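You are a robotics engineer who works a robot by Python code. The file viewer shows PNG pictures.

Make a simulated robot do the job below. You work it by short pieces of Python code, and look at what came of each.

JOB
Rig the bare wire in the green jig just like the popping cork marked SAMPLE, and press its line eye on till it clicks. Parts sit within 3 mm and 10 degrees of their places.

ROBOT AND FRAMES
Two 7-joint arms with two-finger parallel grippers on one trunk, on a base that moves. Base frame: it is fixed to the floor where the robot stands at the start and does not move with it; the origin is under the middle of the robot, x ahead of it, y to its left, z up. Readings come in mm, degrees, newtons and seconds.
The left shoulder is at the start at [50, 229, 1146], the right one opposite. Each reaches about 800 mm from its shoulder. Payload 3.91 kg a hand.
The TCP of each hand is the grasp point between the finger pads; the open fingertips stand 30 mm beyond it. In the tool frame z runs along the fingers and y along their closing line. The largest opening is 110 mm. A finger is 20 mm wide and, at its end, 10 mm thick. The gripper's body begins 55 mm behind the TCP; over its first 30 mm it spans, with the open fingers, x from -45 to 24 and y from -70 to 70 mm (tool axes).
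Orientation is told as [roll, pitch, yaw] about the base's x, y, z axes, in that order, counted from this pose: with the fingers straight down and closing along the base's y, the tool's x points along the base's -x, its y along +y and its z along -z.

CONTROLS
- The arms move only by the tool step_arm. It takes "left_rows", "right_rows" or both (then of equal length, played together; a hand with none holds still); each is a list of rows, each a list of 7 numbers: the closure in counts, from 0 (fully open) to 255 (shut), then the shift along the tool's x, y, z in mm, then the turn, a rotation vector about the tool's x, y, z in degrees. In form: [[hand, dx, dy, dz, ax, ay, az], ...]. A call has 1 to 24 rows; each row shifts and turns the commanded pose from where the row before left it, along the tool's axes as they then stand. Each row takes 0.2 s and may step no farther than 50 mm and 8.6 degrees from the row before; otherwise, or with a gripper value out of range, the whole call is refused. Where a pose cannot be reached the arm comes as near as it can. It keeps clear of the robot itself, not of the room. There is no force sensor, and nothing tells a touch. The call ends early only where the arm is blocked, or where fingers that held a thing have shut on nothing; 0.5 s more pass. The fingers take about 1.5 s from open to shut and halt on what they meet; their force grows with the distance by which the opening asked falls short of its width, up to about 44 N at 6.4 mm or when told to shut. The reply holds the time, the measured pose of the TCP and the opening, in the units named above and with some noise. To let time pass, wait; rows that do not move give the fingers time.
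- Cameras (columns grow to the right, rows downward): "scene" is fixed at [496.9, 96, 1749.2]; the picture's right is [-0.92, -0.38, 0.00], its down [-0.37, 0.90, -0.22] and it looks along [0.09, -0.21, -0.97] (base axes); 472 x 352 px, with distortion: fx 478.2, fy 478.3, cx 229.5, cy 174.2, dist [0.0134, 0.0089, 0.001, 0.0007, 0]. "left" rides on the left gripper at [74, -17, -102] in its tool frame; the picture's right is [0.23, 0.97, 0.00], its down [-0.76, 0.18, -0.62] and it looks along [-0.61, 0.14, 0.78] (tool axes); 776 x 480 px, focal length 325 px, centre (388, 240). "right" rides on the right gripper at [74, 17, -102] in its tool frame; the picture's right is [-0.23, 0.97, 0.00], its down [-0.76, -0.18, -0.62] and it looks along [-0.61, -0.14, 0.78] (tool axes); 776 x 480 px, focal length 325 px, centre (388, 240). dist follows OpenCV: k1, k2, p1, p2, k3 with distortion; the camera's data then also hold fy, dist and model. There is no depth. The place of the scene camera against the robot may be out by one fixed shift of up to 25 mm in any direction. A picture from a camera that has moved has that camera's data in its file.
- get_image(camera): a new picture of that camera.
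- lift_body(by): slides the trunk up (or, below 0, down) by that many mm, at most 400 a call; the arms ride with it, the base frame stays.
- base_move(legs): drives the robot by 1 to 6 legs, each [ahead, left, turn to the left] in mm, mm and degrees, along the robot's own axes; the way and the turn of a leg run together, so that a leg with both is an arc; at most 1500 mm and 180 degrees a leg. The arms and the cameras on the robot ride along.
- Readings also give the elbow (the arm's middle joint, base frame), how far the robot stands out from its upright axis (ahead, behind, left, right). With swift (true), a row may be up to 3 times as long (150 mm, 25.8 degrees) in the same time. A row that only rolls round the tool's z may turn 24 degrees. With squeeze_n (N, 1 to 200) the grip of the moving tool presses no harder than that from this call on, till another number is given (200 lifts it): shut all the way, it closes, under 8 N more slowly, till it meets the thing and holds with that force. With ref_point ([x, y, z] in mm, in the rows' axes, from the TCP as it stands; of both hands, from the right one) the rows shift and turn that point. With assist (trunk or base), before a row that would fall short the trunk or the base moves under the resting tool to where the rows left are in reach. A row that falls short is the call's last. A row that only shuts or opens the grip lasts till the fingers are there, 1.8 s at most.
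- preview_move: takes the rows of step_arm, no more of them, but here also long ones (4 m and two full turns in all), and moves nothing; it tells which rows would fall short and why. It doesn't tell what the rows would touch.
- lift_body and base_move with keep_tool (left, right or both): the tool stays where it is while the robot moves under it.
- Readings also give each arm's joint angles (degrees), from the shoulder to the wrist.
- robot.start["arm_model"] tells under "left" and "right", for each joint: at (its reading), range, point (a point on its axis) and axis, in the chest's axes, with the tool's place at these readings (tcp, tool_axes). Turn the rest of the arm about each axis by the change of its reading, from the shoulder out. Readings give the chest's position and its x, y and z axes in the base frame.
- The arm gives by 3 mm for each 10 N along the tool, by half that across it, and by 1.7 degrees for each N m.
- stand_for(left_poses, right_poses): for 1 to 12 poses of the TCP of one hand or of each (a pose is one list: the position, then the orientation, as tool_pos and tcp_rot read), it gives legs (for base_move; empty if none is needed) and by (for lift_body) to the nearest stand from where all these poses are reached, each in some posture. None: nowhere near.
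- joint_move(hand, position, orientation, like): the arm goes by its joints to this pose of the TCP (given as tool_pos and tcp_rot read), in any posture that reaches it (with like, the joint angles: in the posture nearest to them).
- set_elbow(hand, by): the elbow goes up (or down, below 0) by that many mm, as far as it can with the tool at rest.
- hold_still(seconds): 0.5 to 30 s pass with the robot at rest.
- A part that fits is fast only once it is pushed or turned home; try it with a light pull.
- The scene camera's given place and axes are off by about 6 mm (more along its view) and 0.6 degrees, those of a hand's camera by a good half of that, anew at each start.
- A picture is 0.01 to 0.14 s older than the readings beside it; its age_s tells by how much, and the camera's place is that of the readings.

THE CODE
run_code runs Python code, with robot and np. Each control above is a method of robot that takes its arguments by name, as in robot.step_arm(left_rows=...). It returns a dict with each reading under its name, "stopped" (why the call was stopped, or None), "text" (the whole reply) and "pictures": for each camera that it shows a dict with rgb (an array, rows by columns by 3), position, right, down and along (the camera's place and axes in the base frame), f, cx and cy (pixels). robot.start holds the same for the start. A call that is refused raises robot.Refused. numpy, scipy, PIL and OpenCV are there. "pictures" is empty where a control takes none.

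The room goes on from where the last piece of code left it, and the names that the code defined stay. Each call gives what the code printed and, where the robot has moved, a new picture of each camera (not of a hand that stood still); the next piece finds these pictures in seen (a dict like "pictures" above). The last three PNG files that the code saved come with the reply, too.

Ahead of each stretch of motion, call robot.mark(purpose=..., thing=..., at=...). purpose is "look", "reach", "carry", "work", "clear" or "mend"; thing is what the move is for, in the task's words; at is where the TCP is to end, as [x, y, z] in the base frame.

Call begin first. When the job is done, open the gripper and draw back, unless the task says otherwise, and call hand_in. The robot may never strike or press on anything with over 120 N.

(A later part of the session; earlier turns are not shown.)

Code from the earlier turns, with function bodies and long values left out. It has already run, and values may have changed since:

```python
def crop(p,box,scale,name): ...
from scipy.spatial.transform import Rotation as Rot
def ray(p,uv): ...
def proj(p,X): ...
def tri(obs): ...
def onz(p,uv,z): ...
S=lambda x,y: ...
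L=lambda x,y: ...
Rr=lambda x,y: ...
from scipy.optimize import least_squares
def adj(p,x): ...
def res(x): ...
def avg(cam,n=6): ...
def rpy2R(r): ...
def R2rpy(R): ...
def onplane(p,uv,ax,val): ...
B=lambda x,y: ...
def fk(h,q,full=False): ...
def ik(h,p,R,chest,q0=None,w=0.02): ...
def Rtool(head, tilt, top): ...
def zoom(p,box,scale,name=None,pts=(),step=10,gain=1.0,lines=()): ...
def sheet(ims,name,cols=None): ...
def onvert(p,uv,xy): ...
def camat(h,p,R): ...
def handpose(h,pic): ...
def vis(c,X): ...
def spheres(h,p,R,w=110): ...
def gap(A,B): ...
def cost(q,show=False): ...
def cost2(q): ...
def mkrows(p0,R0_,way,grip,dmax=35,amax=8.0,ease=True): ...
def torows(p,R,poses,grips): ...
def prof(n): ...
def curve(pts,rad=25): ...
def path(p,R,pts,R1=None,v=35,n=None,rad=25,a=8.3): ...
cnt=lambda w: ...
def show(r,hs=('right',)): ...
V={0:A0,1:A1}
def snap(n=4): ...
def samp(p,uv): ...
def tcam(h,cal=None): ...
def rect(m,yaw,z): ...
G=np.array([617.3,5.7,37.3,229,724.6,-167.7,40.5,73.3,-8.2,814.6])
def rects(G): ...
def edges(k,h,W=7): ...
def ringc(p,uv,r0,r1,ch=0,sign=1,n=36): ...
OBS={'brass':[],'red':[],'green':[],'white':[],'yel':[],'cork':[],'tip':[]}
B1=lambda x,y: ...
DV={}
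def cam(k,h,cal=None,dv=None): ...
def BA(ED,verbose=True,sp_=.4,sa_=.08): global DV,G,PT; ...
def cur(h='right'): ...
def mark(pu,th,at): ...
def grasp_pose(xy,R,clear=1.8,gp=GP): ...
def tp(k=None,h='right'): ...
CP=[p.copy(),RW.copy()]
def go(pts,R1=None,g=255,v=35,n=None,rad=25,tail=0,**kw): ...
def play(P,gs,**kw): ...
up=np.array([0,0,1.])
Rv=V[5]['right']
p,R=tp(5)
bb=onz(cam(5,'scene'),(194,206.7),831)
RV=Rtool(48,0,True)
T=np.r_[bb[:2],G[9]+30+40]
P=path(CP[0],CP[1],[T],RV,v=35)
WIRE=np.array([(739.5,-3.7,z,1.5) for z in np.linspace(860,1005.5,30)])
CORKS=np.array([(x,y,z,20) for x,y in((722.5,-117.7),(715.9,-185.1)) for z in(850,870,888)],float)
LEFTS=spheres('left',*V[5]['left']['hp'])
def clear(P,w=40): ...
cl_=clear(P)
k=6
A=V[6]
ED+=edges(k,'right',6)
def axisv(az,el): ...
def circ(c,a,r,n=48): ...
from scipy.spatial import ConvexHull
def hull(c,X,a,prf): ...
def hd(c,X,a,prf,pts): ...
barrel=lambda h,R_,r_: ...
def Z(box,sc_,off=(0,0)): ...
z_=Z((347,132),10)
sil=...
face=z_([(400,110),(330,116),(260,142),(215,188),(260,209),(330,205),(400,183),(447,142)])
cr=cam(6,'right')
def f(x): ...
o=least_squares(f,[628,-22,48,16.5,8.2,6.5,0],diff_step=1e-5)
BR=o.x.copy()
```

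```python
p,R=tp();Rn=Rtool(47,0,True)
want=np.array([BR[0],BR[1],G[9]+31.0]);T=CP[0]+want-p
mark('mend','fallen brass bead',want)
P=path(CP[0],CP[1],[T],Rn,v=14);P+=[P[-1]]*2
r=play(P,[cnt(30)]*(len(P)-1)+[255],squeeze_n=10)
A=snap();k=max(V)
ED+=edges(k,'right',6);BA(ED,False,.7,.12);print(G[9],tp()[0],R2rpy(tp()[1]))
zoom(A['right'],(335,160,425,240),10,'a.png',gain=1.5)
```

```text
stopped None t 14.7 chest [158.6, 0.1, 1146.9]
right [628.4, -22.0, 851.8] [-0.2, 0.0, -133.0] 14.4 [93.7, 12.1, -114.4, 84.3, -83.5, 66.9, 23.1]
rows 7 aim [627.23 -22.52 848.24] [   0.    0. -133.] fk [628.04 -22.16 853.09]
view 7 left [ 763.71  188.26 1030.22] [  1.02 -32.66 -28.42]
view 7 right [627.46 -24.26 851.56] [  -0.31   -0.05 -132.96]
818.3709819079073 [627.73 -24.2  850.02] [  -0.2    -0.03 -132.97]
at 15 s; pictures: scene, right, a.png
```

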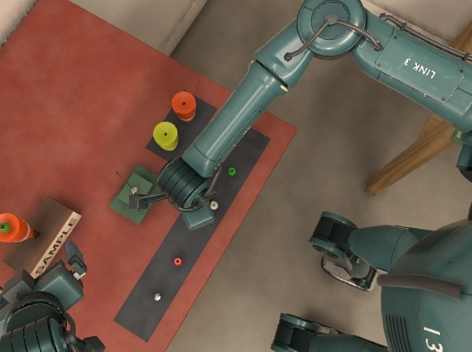

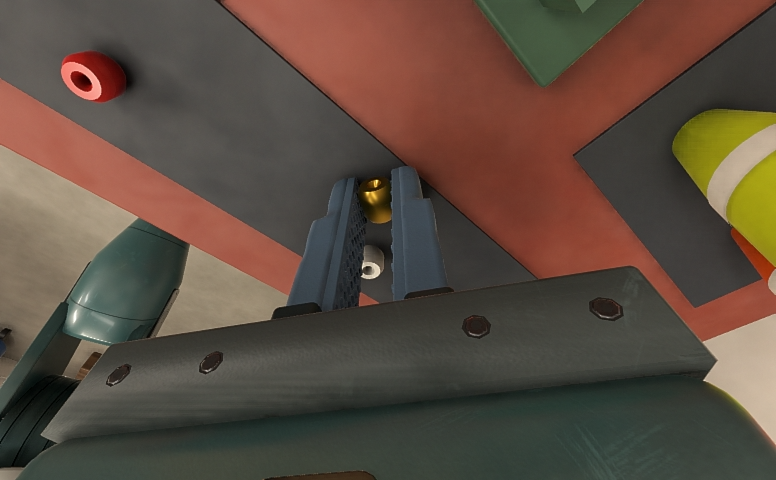

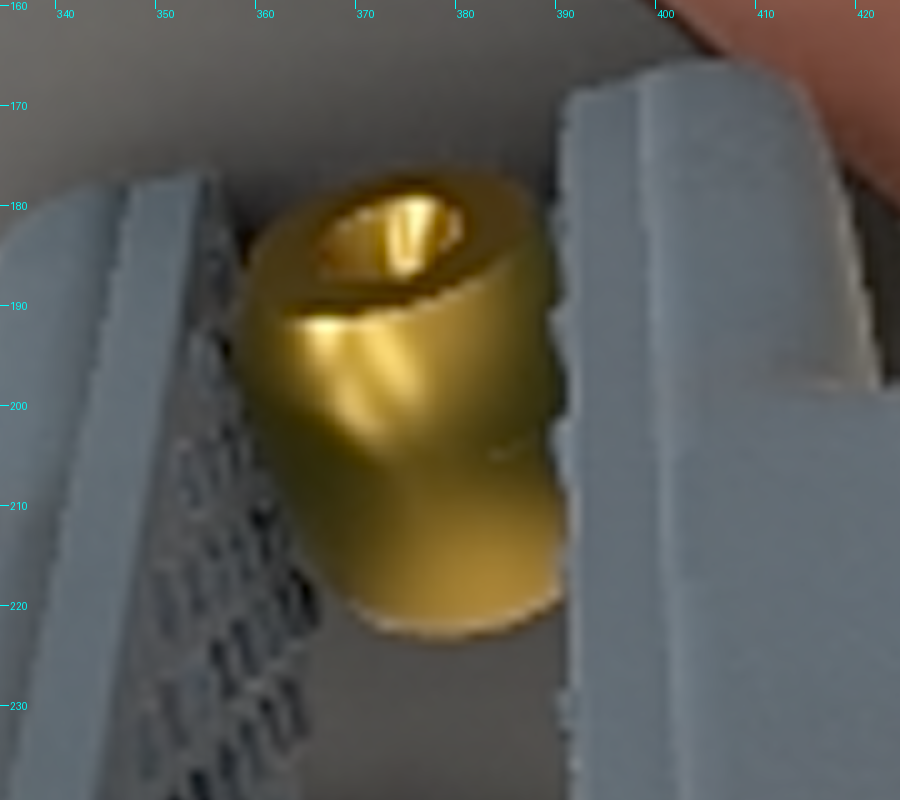

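```python
mark('mend','fallen brass bead',CP[0]+[0,0,16])
r=go([CP[0]+[0,0,16]],v=5)
A=snap();k=max(V)
ED+=edges(k,'right',6);BA(ED,False,.7,.12);print(G[9],tp()[0],R2rpy(tp()[1]))
sheet([zoom(V[j]['right'],(345,165,405,235),10,gain=1.5) for j in(k-1,k)],'a.png')
```

```text
stopped None t 16.2 chest [158.6, 0.1, 1146.9]
right [628.5, -21.1, 867.8] [-0.1, 0.0, -133.0] 14.4 [95.1, 12.5, -113.4, 85.2, -82.5, 68.3, 23.2]
rows 5 aim [627.23 -22.52 864.24] [   0.    0. -133.] fk [627.25 -21.13 867.89]
view 8 left [ 763.72  188.36 1030.23] [  1.02 -32.66 -28.42]
view 8 right [627.12 -23.41 865.4 ] [  -0.08    0.02 -132.99]
818.7020171151706 [627.44 -23.49 865.01] [  -0.11    0.03 -132.97]
at 16 s; pictures: scene, right, a.png
```

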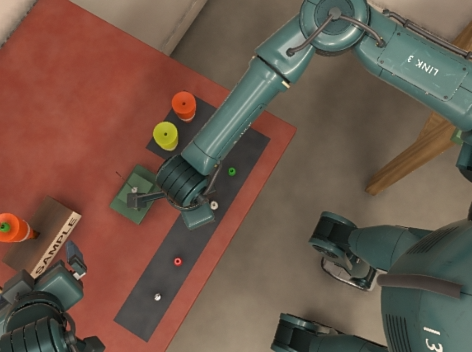

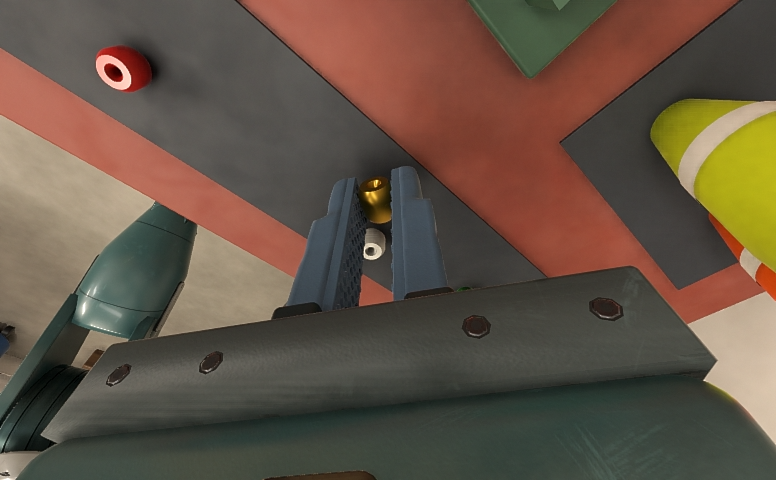

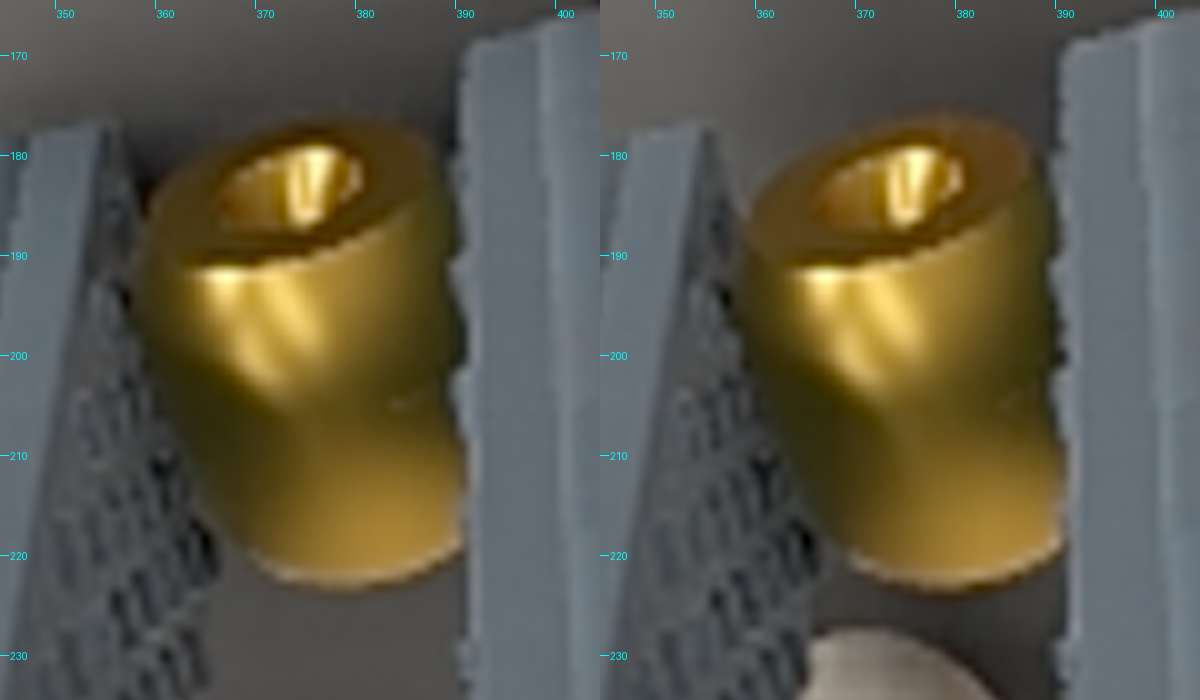

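```python
z_=Z((345,165),10,(600,0))
sil=z_([(940,114),(880,122),(820,145),(770,182),(748,220),(742,290),(760,390),(795,480),(850,565),(900,586),(950,591),(1010,576),(1050,555),(1020,133)])
face=z_([(940,114),(880,122),(820,145),(770,182),(748,220),(765,255),(830,267),(900,256),(970,228),(1020,185),(1031,155),(1000,121)])
ct=tcam('right')
def f(x):
    X=x[:3];a=axisv(x[3],x[4]);pf=barrel(16.5,8.4,6.3)
    return np.r_[hd(ct,X,a,pf,sil),hd(ct,X,a,pf[-1:],face),x[1]*2,(x[2]-23.3)*1]
o=least_squares(f,[.1,.1,23,.1,.1],diff_step=1e-4);print(o.x,np.abs(o.fun).max())
HA=axisv(0,o.x[4]);HB=o.x[:3]-8.25*HA;HT=o.x[:3]+8.25*HA;print(HB,HT)
chest=np.array(r['chest position']);qR=np.array(r['right_joint angles'])
for head in(20,30,40,50):
    Rh=Rtool(head,90,True);fw_=axisv(head,0)
    T=PT['tip']+7*up-Rh@HB
    q,e=ik('right',T,Rh,chest,[60,30,-100,110,-150,40,90]);print(head,np.round(q),e,fk('right',q,True)[2][3]+chest)
    P=path(CP[0],CP[1],[CP[0]+[0,0,60],T-60*fw_+5*up,T],Rh,v=30,rad=50)
    print(len(P),[min(c_) for c_ in clear(P,15)],robot.preview_move(right_rows=torows(CP[0],CP[1],P,[255]*len(P)))['text'])
```

```text
[-0.51  0.13 23.93 -1.05  0.94] 0.8737440374218863
[-8.76  0.13 23.8 ] [ 7.74  0.13 24.07]
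20 [  10.  -23.  -10.  109. -164.   36.  -34.] 15.011054429630413 [ 278.03 -104.65  870.8 ]
13 [8.0, 59.0, 75.0] right hand would fall short: row 10, 11, 12, 13 (row 10: joint 5 at its end (1 is at the shoulder); short by 16.0 mm and 7.0 degrees; another posture of the arm reaches the last pose; with assist the robot looks for a place from which the rows are in reach)
30 [  18.   -2.  -21.  109. -164.   37.   -8.] 0.009807865052926575 [ 322.   -209.94  858.34]
13 [8.0, 58.0, 75.0] every row is in reach
40 [  36.   27.  -45.  106. -164.   24.   28.] 0.00381483609147445 [ 387.78 -356.19  927.4 ]
13 [8.0, 58.0, 75.0] every row is in reach
50 [  52.   37.  -64.  101. -158.    8.   39.] 0.001958418270325279 [ 417.2  -403.31  996.71]
13 [8.0, 58.0, 75.0] every row is in reach
at 16 s; pictures: scene
```

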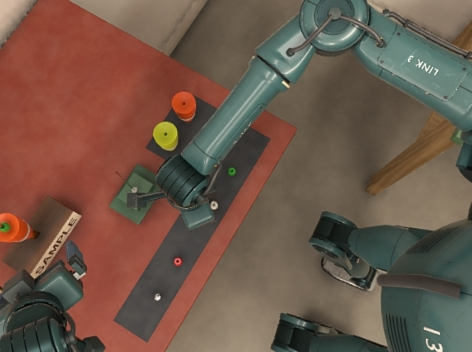

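```python
def trace(P,q):
    out=[]
    for p,R in P:
        q,e=ik('right',p,R,chest,q);pts=fk('right',q,True)[2];out.append(np.r_[np.round(q),round(e,1),np.round(pts[3]+chest),np.round(pts[5]+chest)])
    return np.array(out)
np.set_printoptions(linewidth=160)
for head in(62,72):
    Rh=Rtool(head,90,True);fw_=axisv(head,0)
    T=PT['tip']+8*up-Rh@HB
    P=path(CP[0],CP[1],[CP[0]+[-5,-10,70],T-60*fw_+5*up,T],Rh,v=30,rad=50)
    print(head,len(P),clear(P,15),robot.preview_move(right_rows=torows(CP[0],CP[1],P,[255]*len(P)))['text'])
    print(trace(P+[(T-50*up,Rh)],qR))
```

```text
62 13 [[18.0, 27.0, 47.0, 69.0, 76.0, 67.0, 59.0, 53.0, 47.0, 37.0, 20.0, 10.0, 9.0], [57.0, 68.0, 79.0, 82.0, 79.0, 78.0, 80.0, 86.0, 89.0, 90.0, 80.0, 71.0, 67.0], [76.0, 94.0, 115.0, 136.0, 154.0, 170.0, 164.0, 160.0, 156.0, 147.0, 128.0, 112.0, 105.0]] every row is in reach
[[  95.   16. -111.   89.  -86.   66.   25.    0.  511. -296. 1165.  619.  -34. 1064.]
 [  95.   22. -109.   97.  -91.   62.   26.    0.  502. -328. 1168.  603.  -58. 1081.]
 [  95.   28. -106.  103.  -95.   58.   27.    0.  491. -356. 1168.  590.  -82. 1094.]
 [  95.   33. -104.  107.  -99.   53.   27.    0.  478. -383. 1164.  582. -107. 1103.]
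 [  93.   38. -101.  109. -101.   47.   24.    0.  464. -405. 1158.  580. -132. 1108.]
 [  92.   43.  -99.  110. -103.   41.   21.    0.  450. -424. 1150.  581. -157. 1108.]
 [  89.   46.  -97.  110. -102.   33.   15.    0.  438. -439. 1142.  585. -179. 1104.]
 [  87.   49.  -95.  109.  -98.   26.    8.    0.  427. -449. 1133.  591. -200. 1098.]
 [  83.   50.  -91.  107.  -90.   20.   -5.    0.  420. -454. 1119.  601. -216. 1091.]
 [  74.   49.  -82.  103.  -79.   17.  -22.    0.  420. -449. 1090.  614. -220. 1078.]
 [  63.   44.  -70.   99.  -70.   16.  -38.    0.  421. -431. 1044.  625. -210. 1055.]
 [  53.   38.  -59.   95.  -65.   18.  -52.    0.  418. -406. 1002.  634. -199. 1033.]
 [  49.   34.  -54.   93.  -62.   20.  -59.    0.  416. -390.  981.  639. -192. 1022.]
 [  41.   30.  -48.   88.  -59.   24.  -71.    0.  398. -371.  946.  639. -192.  972.]]
72 13 [[17.0, 26.0, 46.0, 67.0, 74.0, 64.0, 55.0, 50.0, 46.0, 38.0, 21.0, 11.0, 9.0], [57.0, 67.0, 76.0, 81.0, 78.0, 75.0, 77.0, 81.0, 84.0, 89.0, 79.0, 70.0, 66.0], [76.0, 94.0, 115.0, 135.0, 154.0, 170.0, 164.0, 162.0, 160.0, 152.0, 132.0, 115.0, 107.0]] every row is in reach
[[  95.   16. -111.   89.  -86.   66.   24.    0.  511. -297. 1164.  620.  -35. 1064.]
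 [  95.   22. -108.   96.  -90.   62.   24.    0.  502. -329. 1167.  606.  -60. 1082.]
 [  95.   28. -105.  102.  -93.   57.   23.    0.  490. -359. 1166.  596.  -86. 1096.]
 [  94.   34. -103.  105.  -94.   52.   20.    0.  477. -385. 1161.  592. -113. 1105.]
 [  92.   39. -100.  107.  -94.   47.   14.    0.  463. -407. 1154.  594. -140. 1109.]
 [  90.   43.  -97.  106.  -92.   41.    7.    0.  450. -425. 1143.  600. -167. 1108.]
 [  86.   46.  -93.  105.  -86.   35.   -4.    0.  438. -438. 1130.  608. -191. 1104.]
 [  81.   48.  -87.  102.  -78.   32.  -18.    0.  428. -446. 1111.  619. -214. 1097.]
 [  73.   48.  -78.   99.  -68.   31.  -33.    0.  422. -447. 1087.  632. -232. 1089.]
 [  66.   45.  -69.   94.  -59.   32.  -47.    0.  423. -436. 1059.  648. -238. 1077.]
 [  59.   40.  -61.   90.  -53.   32.  -59.    0.  427. -414. 1026.  660. -227. 1055.]
 [  53.   34.  -55.   86.  -50.   34.  -69.    0.  428. -391.  998.  669. -214. 1033.]
 [  51.   31.  -52.   84.  -48.   35.  -74.    0.  428. -377.  985.  673. -207. 1022.]
 [  45.   29.  -50.   79.  -47.   38.  -82.    0.  417. -364.  960.  673. -207.  972.]]
at 16 s; pictures: scene
```

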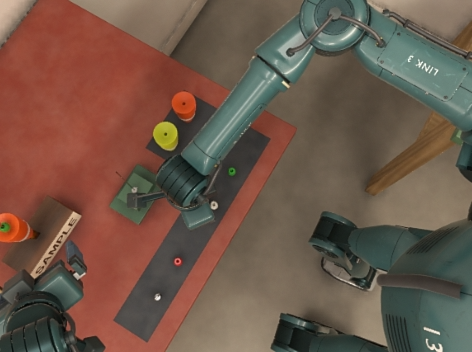

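```python
Rh=Rtool(70,90.5,True);fw_=axisv(70,0)
T=PT['tip']+8*up-Rh@HB
mark('carry','brass bead',T)
r=go([CP[0]+[-5,-10,70],T-60*fw_+5*up,T],Rh,v=27,rad=50)
print(r['right_elbow'])
A=snap();k=max(V)
cr,cl=cam(k,'right'),cam(2,'left');p,R=tp()
print(proj(cr,PT['tip']),proj(cl,p+R@HB))
sheet([zoom(A['right'],(340,165,410,265),9,pts=[proj(cr,PT['tip']),proj(cr,p+R@HB)],gain=1.3),zoom(A['left'],(0,150,80,250),9,pts=[proj(cl,PT['tip']),proj(cl,p+R@HB),proj(cl,p+R@HT)],gain=1.3)],'a.png')
```

```text
stopped None t 19.4 chest [158.6, 0.1, 1146.9]
right [733.1, -23.8, 1025.4] [-165.2, 89.4, 85.1] 14.4 [52.5, 32.7, -54.9, 84.8, -44.4, 31.1, -75.3]
rows 13 aim [ 731.13  -26.07 1022.13] [180.   89.5  70. ] fk [ 733.    -24.68 1025.4 ]
[426.7, -382.3, 988.2]
view 9 left [ 763.82  188.26 1030.23] [  1.02 -32.66 -28.42]
view 9 right [ 733.98  -26.47 1024.13] [-170.14   89.32   80.13]
[382.43 234.56] [ 31.79 195.85]
at 19 s; pictures: scene, right, a.png
```

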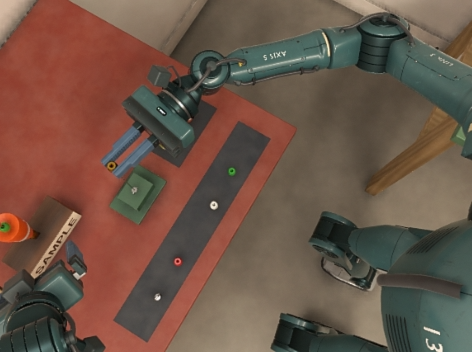

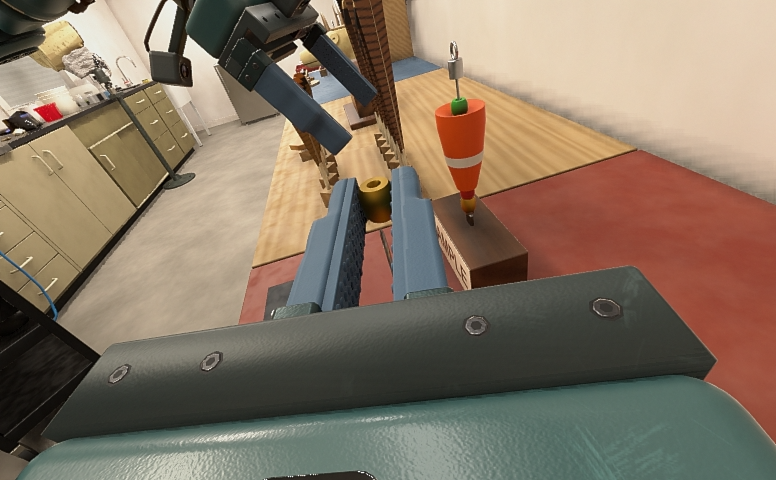

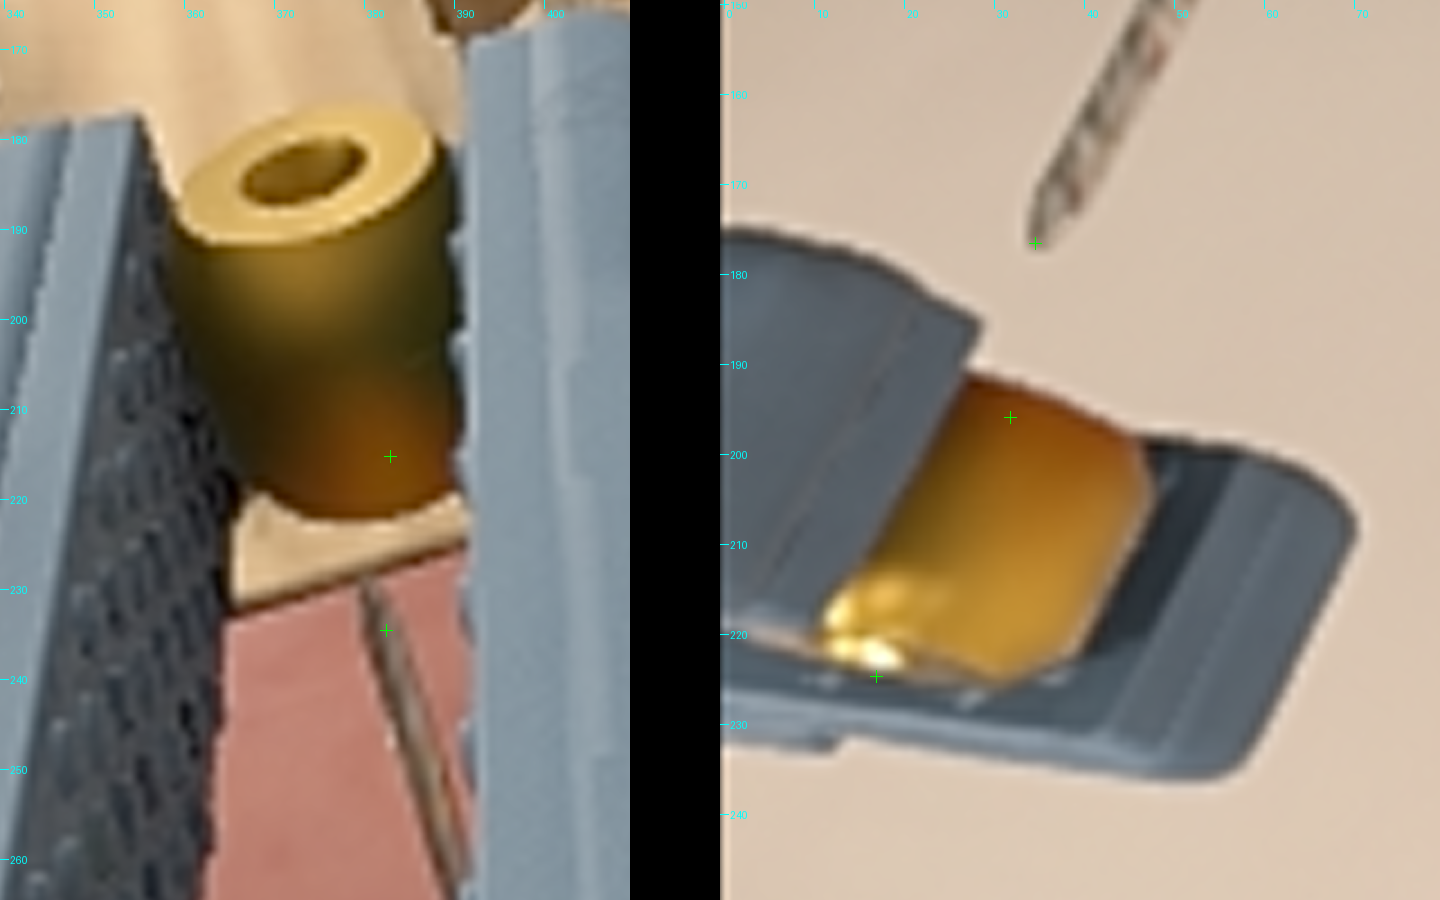

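```python
k=9;A=V[9];cs=cam(0,'scene');cl=cam(2,'left')
cs_,ax=ringc(A['scene'],(111.3,165.6),.8,3.2);print(cs_,ax)
ct_,ax=ringc(A['right'],(373,183.7),2,8.5);print(ct_,ax,proj(ct,HT))
z_=Z((0,150),9,(720,0))
silL=z_([(1000,374),(1070,398),(1135,437),(1156,495),(1128,570),(1080,655),(1010,688)])
p0,R0_=A['right']['hp']
def pose(x): return p0+x[:3],Rot.from_rotvec(np.radians(x[3:6])).as_matrix()@R0_
def lined(c,a,b,uv):
    A_,B_=proj(c,a),proj(c,b);d=(B_-A_)/np.linalg.norm(B_-A_);return (np.atleast_2d(uv)-A_)@np.array([-d[1],d[0]])
def f(x):
    p,R=pose(x);c=(HB+HT)/2+x[6:9];tl=lambda X:R.T@(X-p)
    return np.r_[x[:3]/2,x[3:6]/.15,x[6:9]/[.7,.2,.7],(proj(ct,tl(PT['tip']))-(380.3,229.0))/.6,lined(ct,tl(PT['tip']),tl(PT['foot']),(390,262))/.5,
      (proj(ct,c+8.25*HA)-ct_)/.3,(proj(cs,p+R@(c+8.25*HA))-cs_)/.4,hd(cl,p+R@c,R@HA,barrel(16.5,8.4,6.3),silL)/1,
      (proj(cl,p+R@[-9.6,-7.9,29.8])-(28.8,185.0))/.8,(proj(cl,p+R@[-9.6,7.9,29.8])-(57.8,200))/.8,(proj(cl,p+R@[9.6,7.9,29.8])-(42,231.3))/.8]
o=least_squares(f,np.zeros(9)+.01,diff_step=1e-3);print(o.x,o.fun)
p,R=pose(o.x);b=p+R@(HB+o.x[6:9]);print('hand',p,'minus cmd',p-CP[0],'bottom-tip',b-PT['tip'],R@HA)
sheet([zoom(A['right'],(425,30,495,235),5),zoom(A['scene'],(90,145,140,195),12,pts=[cs_])],'a.png')
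```

```text
[110.84 165.63] [3.44 3.67]
[373.23 183.74] [ 6.62 14.87] [373.76 183.14]
[ 0.14 -1.44 -1.93 -0.04  0.02  0.02  0.24 -0.11 -0.75] [ 0.07 -0.72 -0.96 -0.24  0.16  0.1   0.35 -0.54 -1.08 -0.11  1.46  0.01  0.21 -0.63 -0.41 -1.21 -0.98 -0.99 -1.08  0.7  -0.28  1.39 -0.12  0.6   0.81 -0.51
 -0.86 -0.93  0.05]
hand [ 734.12  -27.91 1022.2 ] minus cmd [ 2.99 -1.84  0.07] bottom-tip [ 2.51 -2.45  8.36] [0. 0. 1.]
at 19 s; pictures: a.png
```

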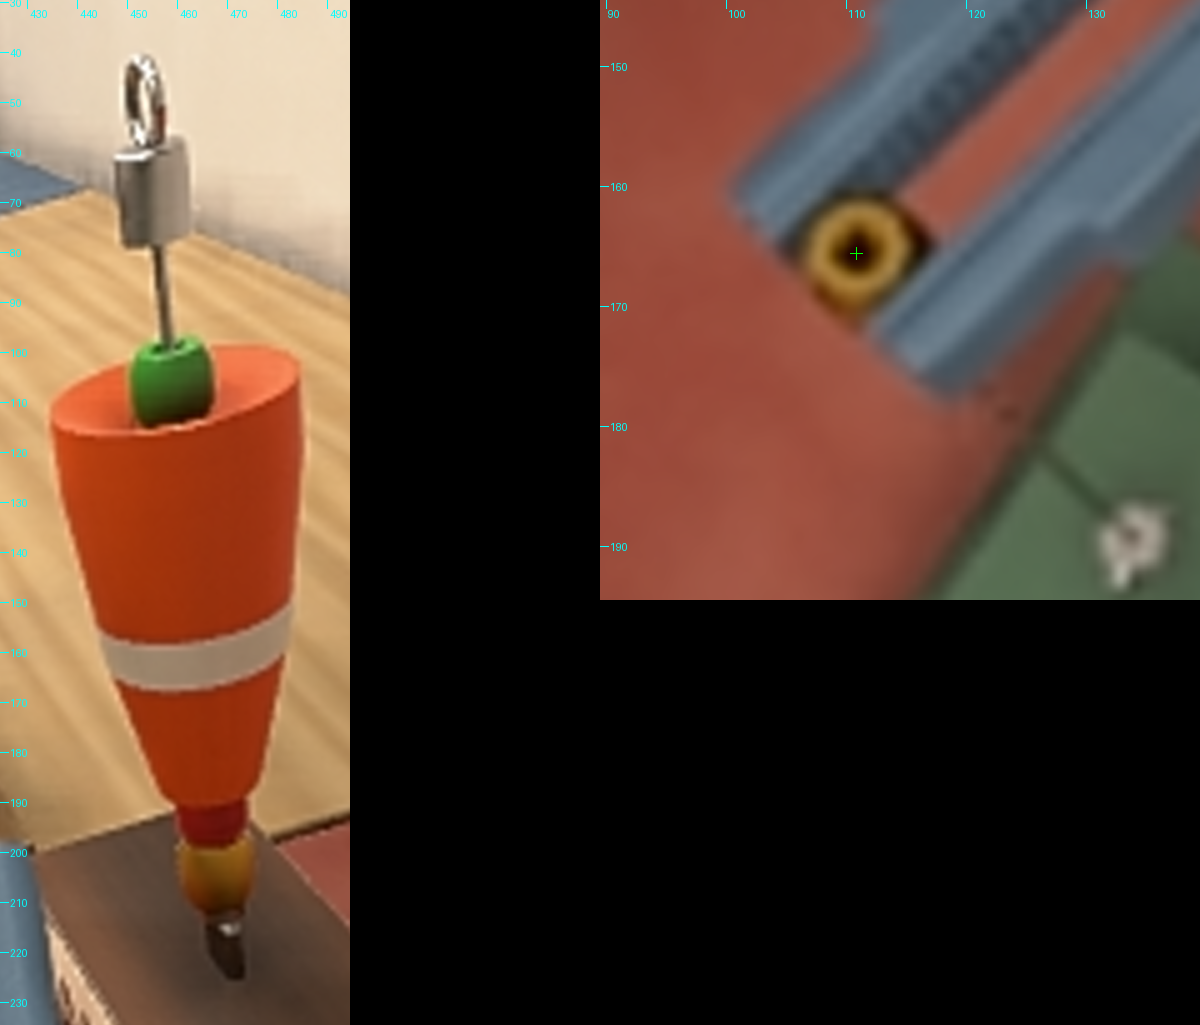

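```python
HB=HB+o.x[6:9];HT=HT+o.x[6:9]
T=CP[0]+[-2.5,2.45,-5.8]
mark('carry','brass bead',T)
r=go([T],v=3.5)
A=snap();k=max(V)
cs_,ax=ringc(A['scene'],proj(cs,PT['tip']+[0,0,19]),.8,3.2);print(cs_,onz(cs,cs_,PT['tip'][2]+19)-PT['tip'])
pp=p+[-2.5,2.45,-5.8]
sheet([zoom(A['right'],(340,165,410,265),9,pts=[proj(ct,R.T@(PT['tip']-pp))],lines=[proj(ct,[HB-12*HA,HB-40*HA])],gain=1.3),zoom(A['left'],(0,150,80,250),9,pts=[proj(cl,pp+R@X) for X in([-9.6,-7.9,29.8],[-9.6,7.9,29.8],[9.6,7.9,29.8])],lines=[hull(cl,PT['tip']+[0,0,10.8],up,barrel(16.5,8.4,6.3))[1]],gain=1.3)],'a.png')
```

```text
stopped None t 20.2 chest [158.6, 0.1, 1146.9]
right [729.6, -22.8, 1019.5] [-167.8, 89.4, 82.2] 14.4 [51.7, 32.7, -55.0, 85.4, -44.6, 30.5, -75.7]
rows 3 aim [ 728.63  -23.62 1016.33] [180.   89.5  70. ] fk [ 729.55  -22.47 1020.04]
view 10 left [ 763.71  188.26 1030.22] [  1.02 -32.66 -28.42]
view 10 right [ 730.35  -24.56 1018.99] [-163.57   89.39   86.66]
[113.31 168.8 ] [-1.74  0.44 19.  ]
at 20 s; pictures: scene, right, a.png
```

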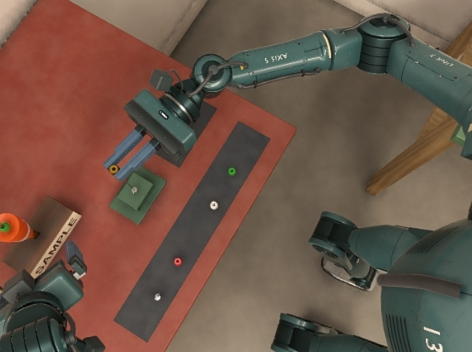

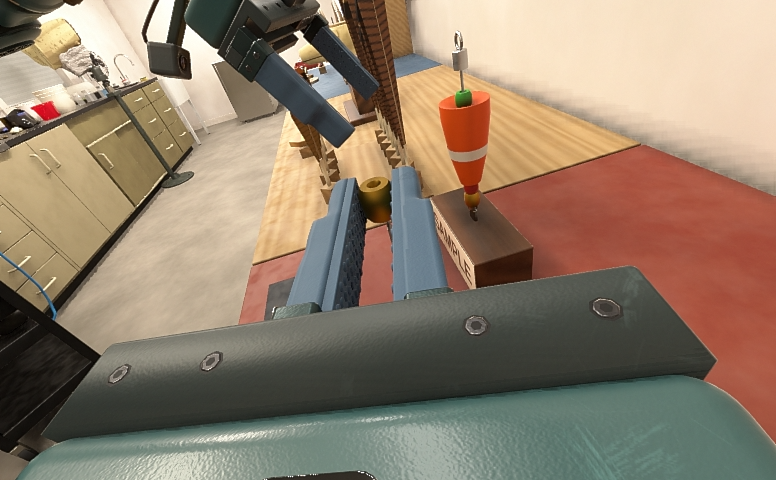

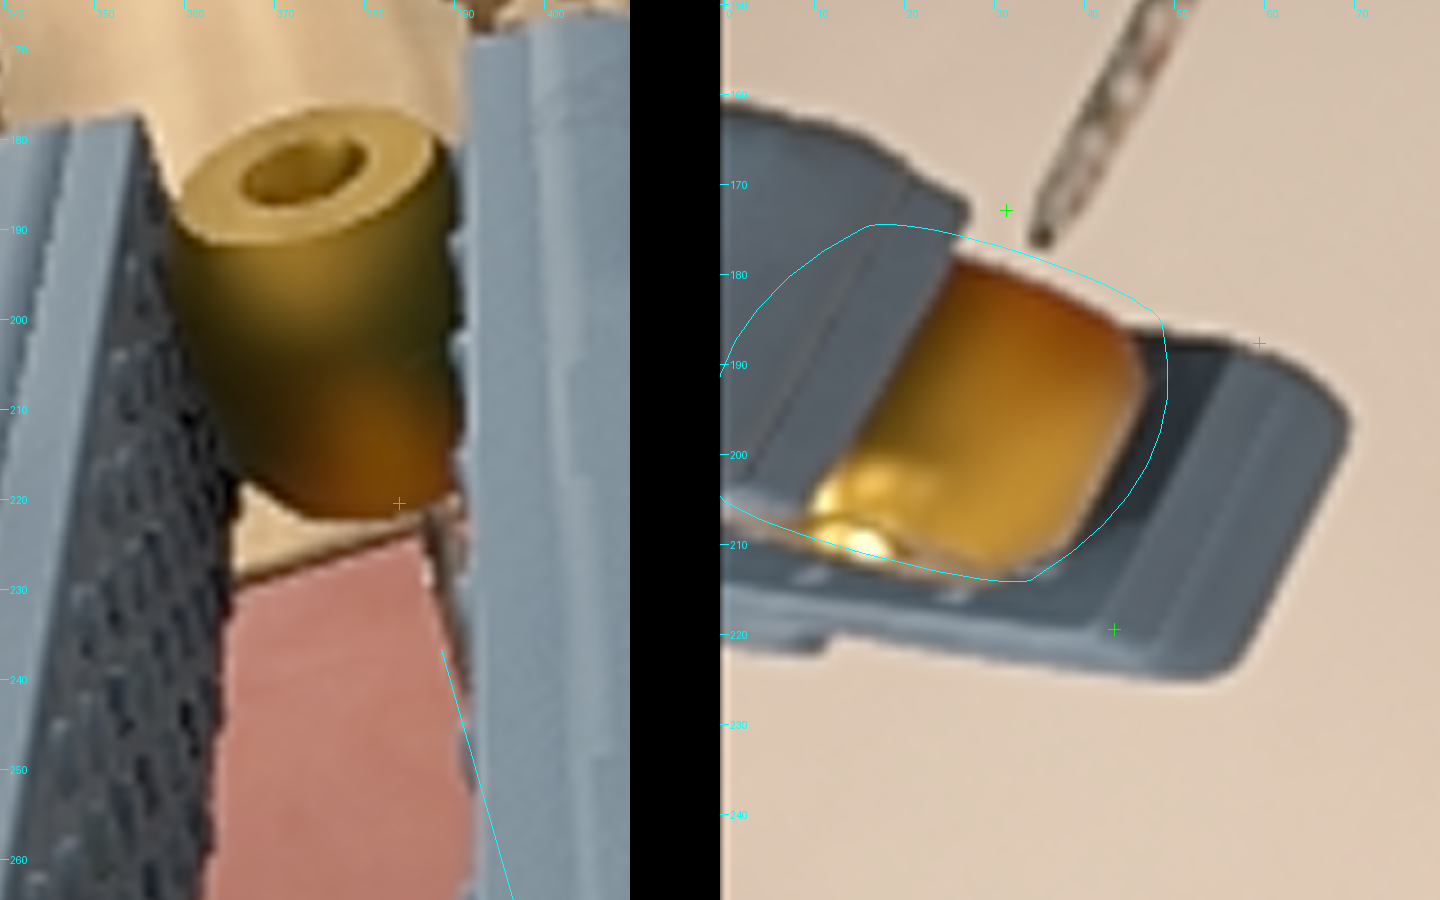

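```python
T=CP[0]+[1.2,-.25,-8]
mark('carry','brass bead',T)
P=[(CP[0]+d,Rh) for d in([1.2,-.25,-.7],[1.2,-.25,-2],[1.2,-.25,-5],[1.2,-.25,-8])]
r=play(P,[255]*4)
A=snap();k=max(V)
cs_,ax=ringc(A['scene'],proj(cs,PT['tip']+[0,0,11]),.8,3.2);print(cs_,onz(cs,cs_,PT['tip'][2]+11)-PT['tip'])
print(ringc(A['right'],(373,183.7),2,8.5))
sheet([zoom(A['right'],(340,165,410,265),9,lines=[proj(ct,[HB-12*HA,HB-40*HA])],gain=1.3),zoom(A['left'],(0,130,80,230),9,lines=[hull(cl,PT['tip']+[0,0,3],up,barrel(16.5,8.4,6.3))[1]],gain=1.3)],'a.png')
```

```text
stopped None t 21.3 chest [158.6, 0.1, 1146.9]
right [731.1, -23.6, 1011.1] [-165.7, 89.5, 84.6] 14.4 [50.7, 32.1, -54.3, 84.2, -44.4, 31.4, -77.1]
rows 4 aim [ 729.83  -23.87 1008.33] [-180.    89.5   70. ] fk [ 731.49  -23.78 1011.86]
view 11 left [ 763.81  188.36 1030.22] [  1.01 -32.66 -28.41]
view 11 right [ 730.74  -23.76 1010.88] [-162.5    89.34   87.84]
[113.66 169.39] [-0.01  0.05 11.  ]
(array([372.7 , 182.26]), array([10.53, 14.35]))
at 21 s; pictures: scene, right, a.png
```

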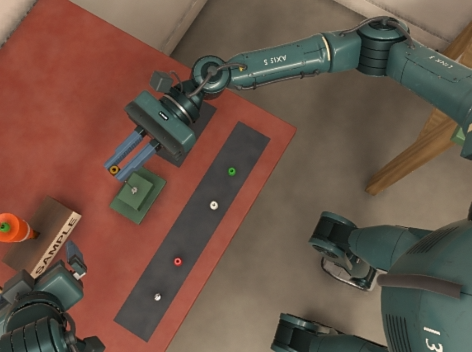

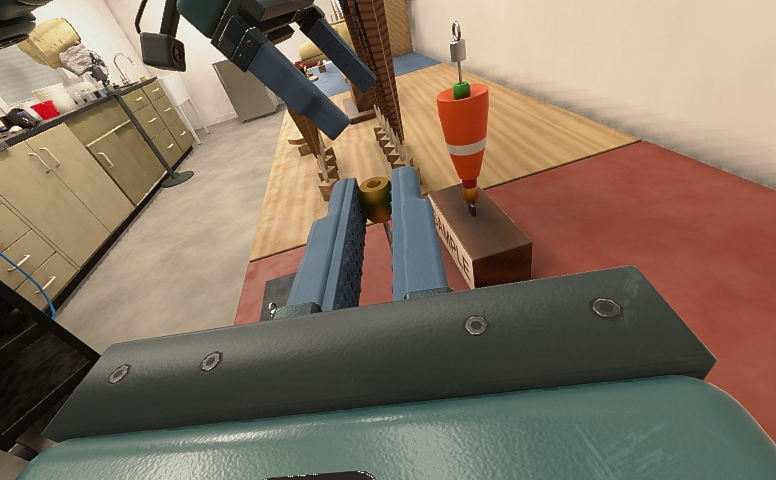

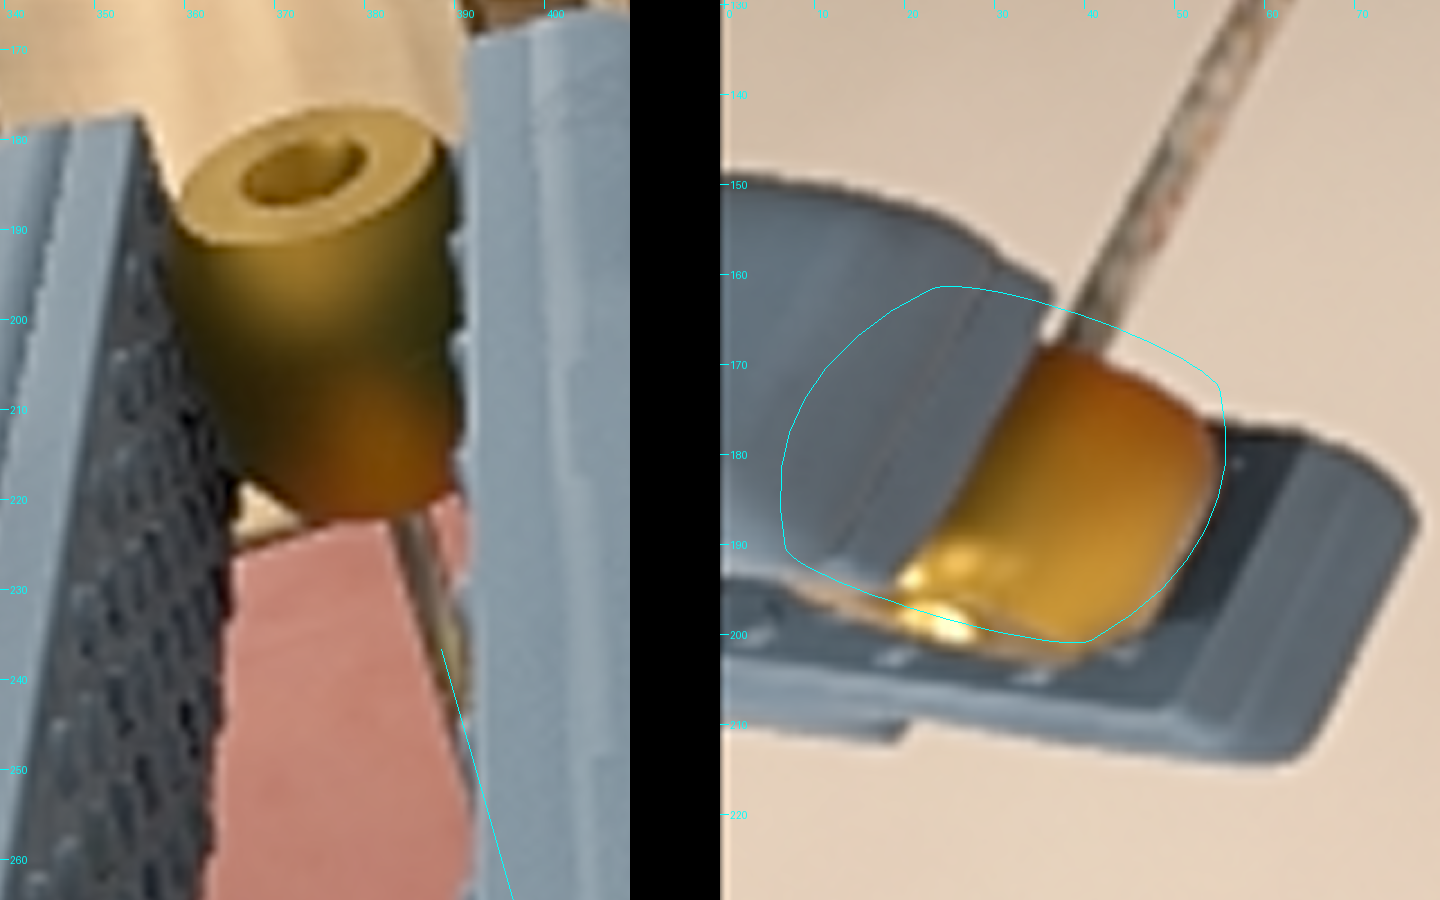

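```python
T=CP[0]+[0,0,-38]
mark('carry','brass bead',T)
r=go([T],v=8)
A=snap();k=max(V)
sheet([zoom(A['right'],(320,100,420,265),5.5,gain=1.3),zoom(A['left'],(0,60,140,225),5.5,gain=1.3)],'a.png')
```

```text
stopped None t 23.0 chest [158.6, 0.1, 1146.9]
right [731.6, -23.0, 973.8] [-166.5, 89.5, 83.6] 14.4 [46.0, 29.6, -52.0, 80.5, -43.7, 33.8, -83.5]
rows 7 aim [729.83 -23.87 970.33] [-180.    89.5   70. ] fk [731.25 -23.25 973.71]
view 12 left [ 763.71  188.36 1030.22] [  1.01 -32.66 -28.41]
view 12 right [731.35 -24.81 973.46] [-176.26   89.24   73.98]
at 23 s; pictures: scene, right, a.png
```

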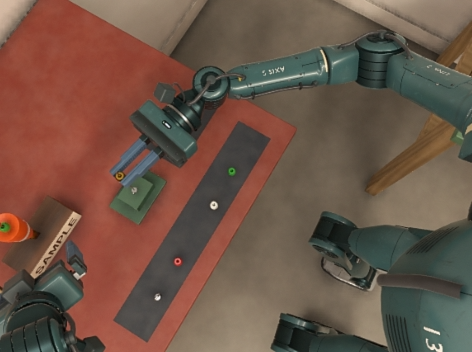

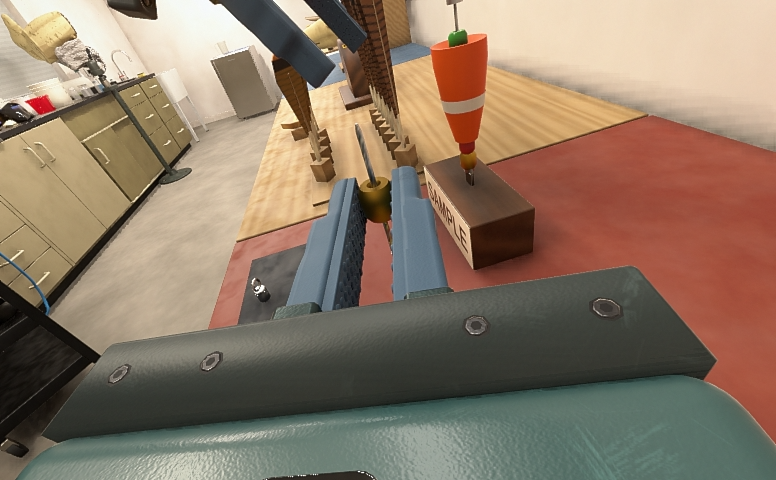

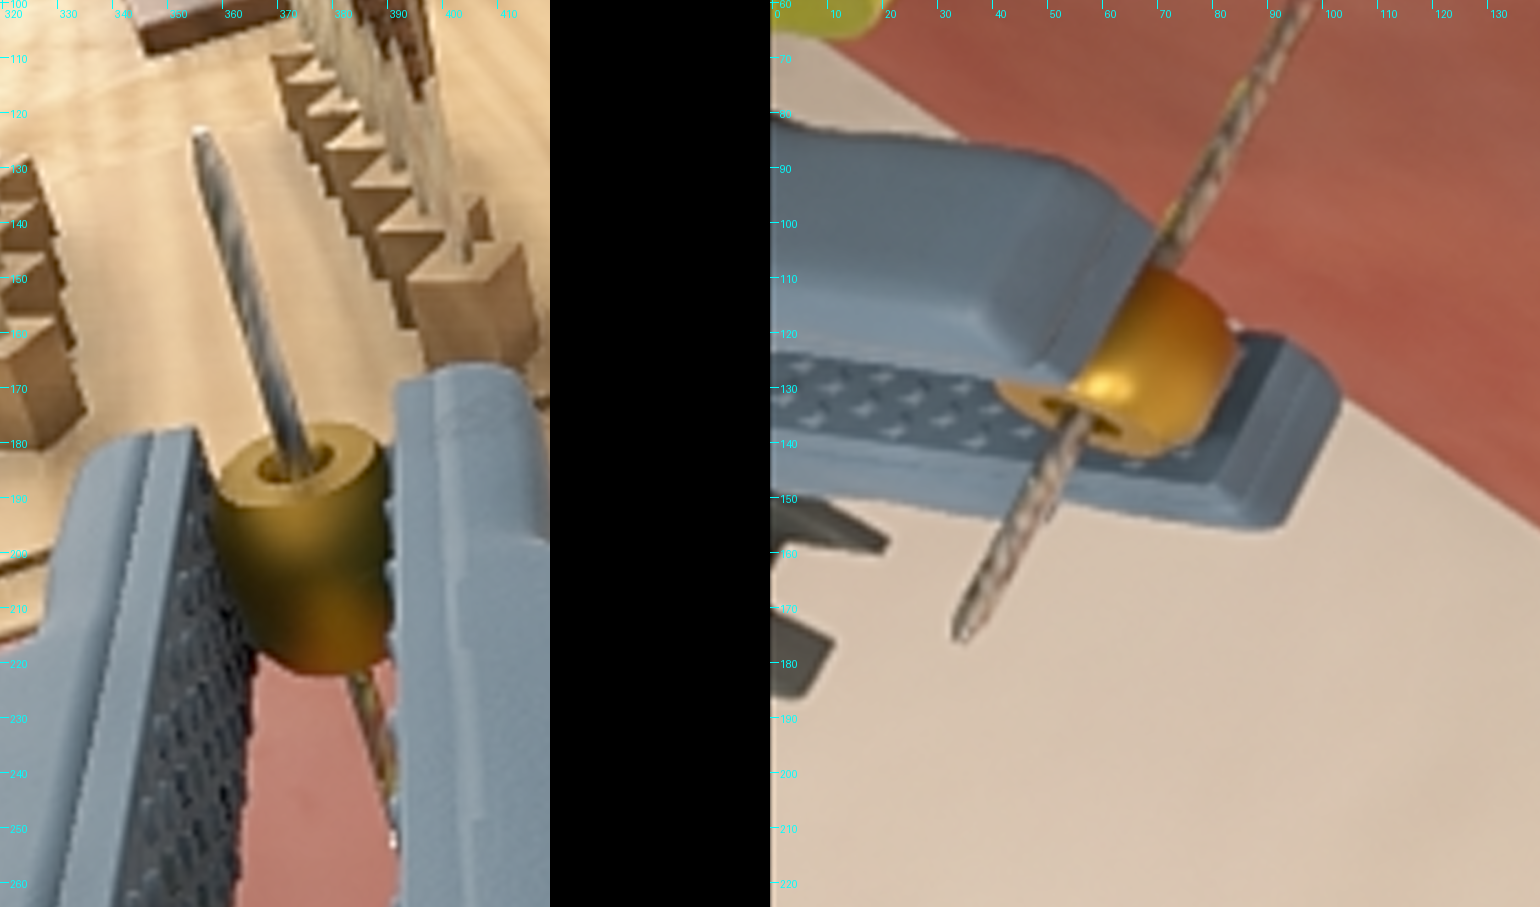

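```python
qR=np.array(r['right_joint angles'])
def spheres(h,p,R,w=110):
    Ls=[(0,sy*(w/2+7),z,11) for sy in(-1,1) for z in(22,0,-22,-44)]
    Ls+=[(x,y,z,21) for x in(-27,6) for y in(-52,-18,18,52) for z in(-73,-100,-125)]
    Ls+=[(80,-17 if h=='left' else 21,-110,24),(70,-15 if h=='left' else 18,-140,15),(0,0,-190,52)]
    Ls=np.array(Ls,float);return np.c_[p+Ls[:,:3]@R.T,Ls[:,3]]
LEFTS=spheres('left',*V[5]['left']['hp'])
for head in(55,70,85):
    RV=Rtool(head,0,True);T=np.r_[PT['red'][:2],G[9]+30+24]
    P1=path(CP[0],CP[1],[CP[0]-22*fw_],n=2)
    P=P1+path(*P1[-1],[np.array([650,-25,950.]),T+[0,-10,25],T],RV,v=30,rad=50)
    print(head,len(P),clear(P,32),robot.preview_move(right_rows=torows(CP[0],CP[1],P,[180]*len(P)))['text'])
    print(clear([(np.r_[PT['red'][:2],849],RV)]+[(np.r_[PT['tip'][:2],z],RV) for z in(1100,1045,1010,970)]+[(np.array([621,158,849.]),RV)],16))
print(trace(P,qR))
```

```text
55 15 [[12.0, 18.0, 14.0, 14.0, 23.0, 35.0, 47.0, 58.0, 66.0, 60.0, 59.0, 63.0, 72.0, 77.0, 79.0], [14.0, 14.0, 19.0, 22.0, 30.0, 41.0, 52.0, 63.0, 74.0, 87.0, 101.0, 116.0, 130.0, 137.0, 139.0], [123.0, 132.0, 133.0, 137.0, 143.0, 146.0, 148.0, 149.0, 127.0, 98.0, 70.0, 48.0, 36.0, 36.0, 40.0]] every row is in reach
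[[79.0, 62.0, 10.0, 3.0, 2.0, 120.0], [133.0, 188.0, 143.0, 117.0, 94.0, 197.0], [51.0, 91.0, 79.0, 79.0, 77.0, 11.0]]
70 15 [[12.0, 18.0, 14.0, 13.0, 23.0, 35.0, 47.0, 58.0, 57.0, 52.0, 53.0, 61.0, 70.0, 73.0, 75.0], [14.0, 14.0, 19.0, 23.0, 30.0, 40.0, 50.0, 60.0, 72.0, 85.0, 100.0, 115.0, 131.0, 138.0, 142.0], [123.0, 132.0, 134.0, 138.0, 143.0, 144.0, 145.0, 146.0, 123.0, 94.0, 68.0, 49.0, 43.0, 49.0, 46.0]] every row is in reach
[[75.0, 62.0, 10.0, 3.0, 2.0, 120.0], [136.0, 190.0, 145.0, 120.0, 97.0, 202.0], [53.0, 99.0, 71.0, 61.0, 63.0, 11.0]]
85 15 [[12.0, 18.0, 13.0, 13.0, 23.0, 35.0, 48.0, 59.0, 50.0, 46.0, 50.0, 55.0, 63.0, 69.0, 73.0], [14.0, 14.0, 19.0, 24.0, 31.0, 40.0, 49.0, 59.0, 71.0, 85.0, 101.0, 119.0, 135.0, 145.0, 149.0], [123.0, 132.0, 134.0, 139.0, 142.0, 143.0, 143.0, 143.0, 122.0, 93.0, 69.0, 55.0, 54.0, 55.0, 46.0]] every row is in reach
[[73.0, 62.0, 10.0, 3.0, 2.0, 125.0], [143.0, 191.0, 147.0, 122.0, 99.0, 211.0], [53.0, 82.0, 55.0, 43.0, 45.0, 11.0]]
[[  45.   32.  -51.   82.  -43.   34.  -84.    0.  409. -378.  962.  661. -214.  969.]
 [  44.   33.  -50.   83.  -43.   35.  -84.    0.  404. -384.  962.  657. -223.  969.]
 [  46.   36.  -55.   86.  -46.   32.  -79.    0.  406. -396.  974.  650. -221.  979.]
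 [  53.   40.  -64.   92.  -53.   29.  -68.    0.  413. -414. 1004.  637. -214. 1000.]
 [  61.   43.  -74.   97.  -62.   27.  -55.    0.  422. -425. 1036.  625. -204. 1019.]
 [  69.   43.  -82.  100.  -73.   27.  -41.    0.  434. -426. 1063.  615. -187. 1037.]
 [  75.   41.  -88.  102.  -83.   31.  -27.    0.  447. -417. 1082.  608. -164. 1052.]
 [  79.   37.  -91.  102.  -90.   37.  -18.    0.  463. -400. 1097.  604. -136. 1064.]
 [  82.   32.  -93.  101.  -93.   44.  -13.    0.  480. -376. 1109.  603. -104. 1074.]
 [  85.   26.  -95.   98.  -94.   51.   -9.    0.  495. -346. 1119.  604.  -69. 1081.]
 [  87.   19.  -97.   94.  -93.   57.   -7.    0.  507. -313. 1128.  605.  -32. 1085.]
 [  88.   12.  -99.   88.  -92.   64.   -7.    0.  515. -276. 1133.  606.    6. 1085.]
 [  88.    5. -100.   81.  -90.   70.   -7.    0.  519. -238. 1134.  608.   45. 1080.]
 [  87.   -0. -101.   75.  -89.   75.   -9.    0.  518. -208. 1129.  611.   72. 1069.]
 [  87.   -3. -102.   71.  -89.   78.  -10.    0.  516. -193. 1125.  614.   84. 1063.]]
at 23 s; pictures: scene
```

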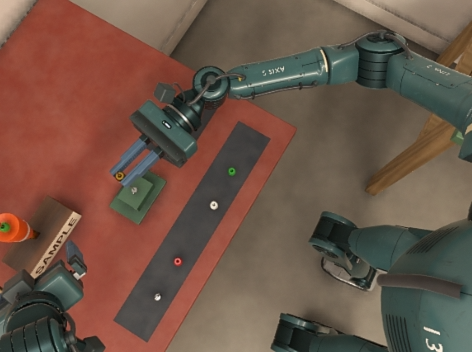

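```python
RV=Rtool(70,0,True);OFF=np.array([.3,-1.1,.7])
mark('clear','brass bead',CP[0])
r=play([(CP[0],CP[1])],[cnt(32)])
T=np.r_[PT['red'][:2],G[9]+30+22]-OFF
P1=[(CP[0]-14*fw_+3*up,CP[1]),(CP[0]-36*fw_+8*up,CP[1])]
P=P1+path(*P1[-1],[np.array([645,-30,955.]),T+[0,-10,25],T],RV,v=30,rad=50)
mark('reach','red bead',T)
r=play(P,[cnt(32)]*len(P))
A=snap();k=max(V)
cr=cam(k,'right');u=proj(cr,PT['red']);c_,ax=ringc(A['right'],u,2.5,10);print(u,c_,ax)
OBS['red'].append((k,'right',c_));ED+=edges(k,'right',7);BA(ED,False,.7,.12);print(G[9],tp()[0],R2rpy(tp()[1]),tp()[0]-CP[0],PT['red'])
ue=proj(cr,[621,158,830])
sheet([zoom(A['right'],(u[0]-30,u[1]-30,u[0]+30,u[1]+30),9,pts=[c_],gain=1.3),zoom(A['scene'],(105,160,165,220),9,gain=1.3)],'a.png')
```

```text
stopped None t 23.6 chest [158.6, 0.1, 1146.9]
right [731.6, -23.0, 974.0] [-167.3, 89.4, 82.9] 31.4 [46.0, 29.5, -52.0, 80.5, -43.7, 33.8, -83.5]
rows 1 aim [729.83 -23.87 970.33] [-180.    89.5   70. ] fk [730.99 -22.38 973.96]
stopped None t 27.2 chest [158.8, -1.0, 1142.6]
right [614.9, 84.9, 872.8] [-0.1, 0.1, -110.0] 31.4 [96.4, -5.9, -114.7, 71.5, -75.0, 68.2, 3.1]
rows 15 aim [613.37  85.38 870.  ] [   0.    0. -110.] fk [614.36  83.65 872.79]
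view 13 left [ 763.72  188.17 1030.34] [  1.04 -32.66 -28.43]
view 13 right [613.55  82.48 871.86] [  -0.06    0.28 -109.97]
[377.12 178.66] [377.97 182.67] [11.11 13.39]
818.9142399306658 [614.07  82.68 871.92] [  -0.04    0.24 -110.07] [ 0.7  -2.69  1.92] [613.81  83.6  833.46]
at 27 s; pictures: scene, right, a.png
```

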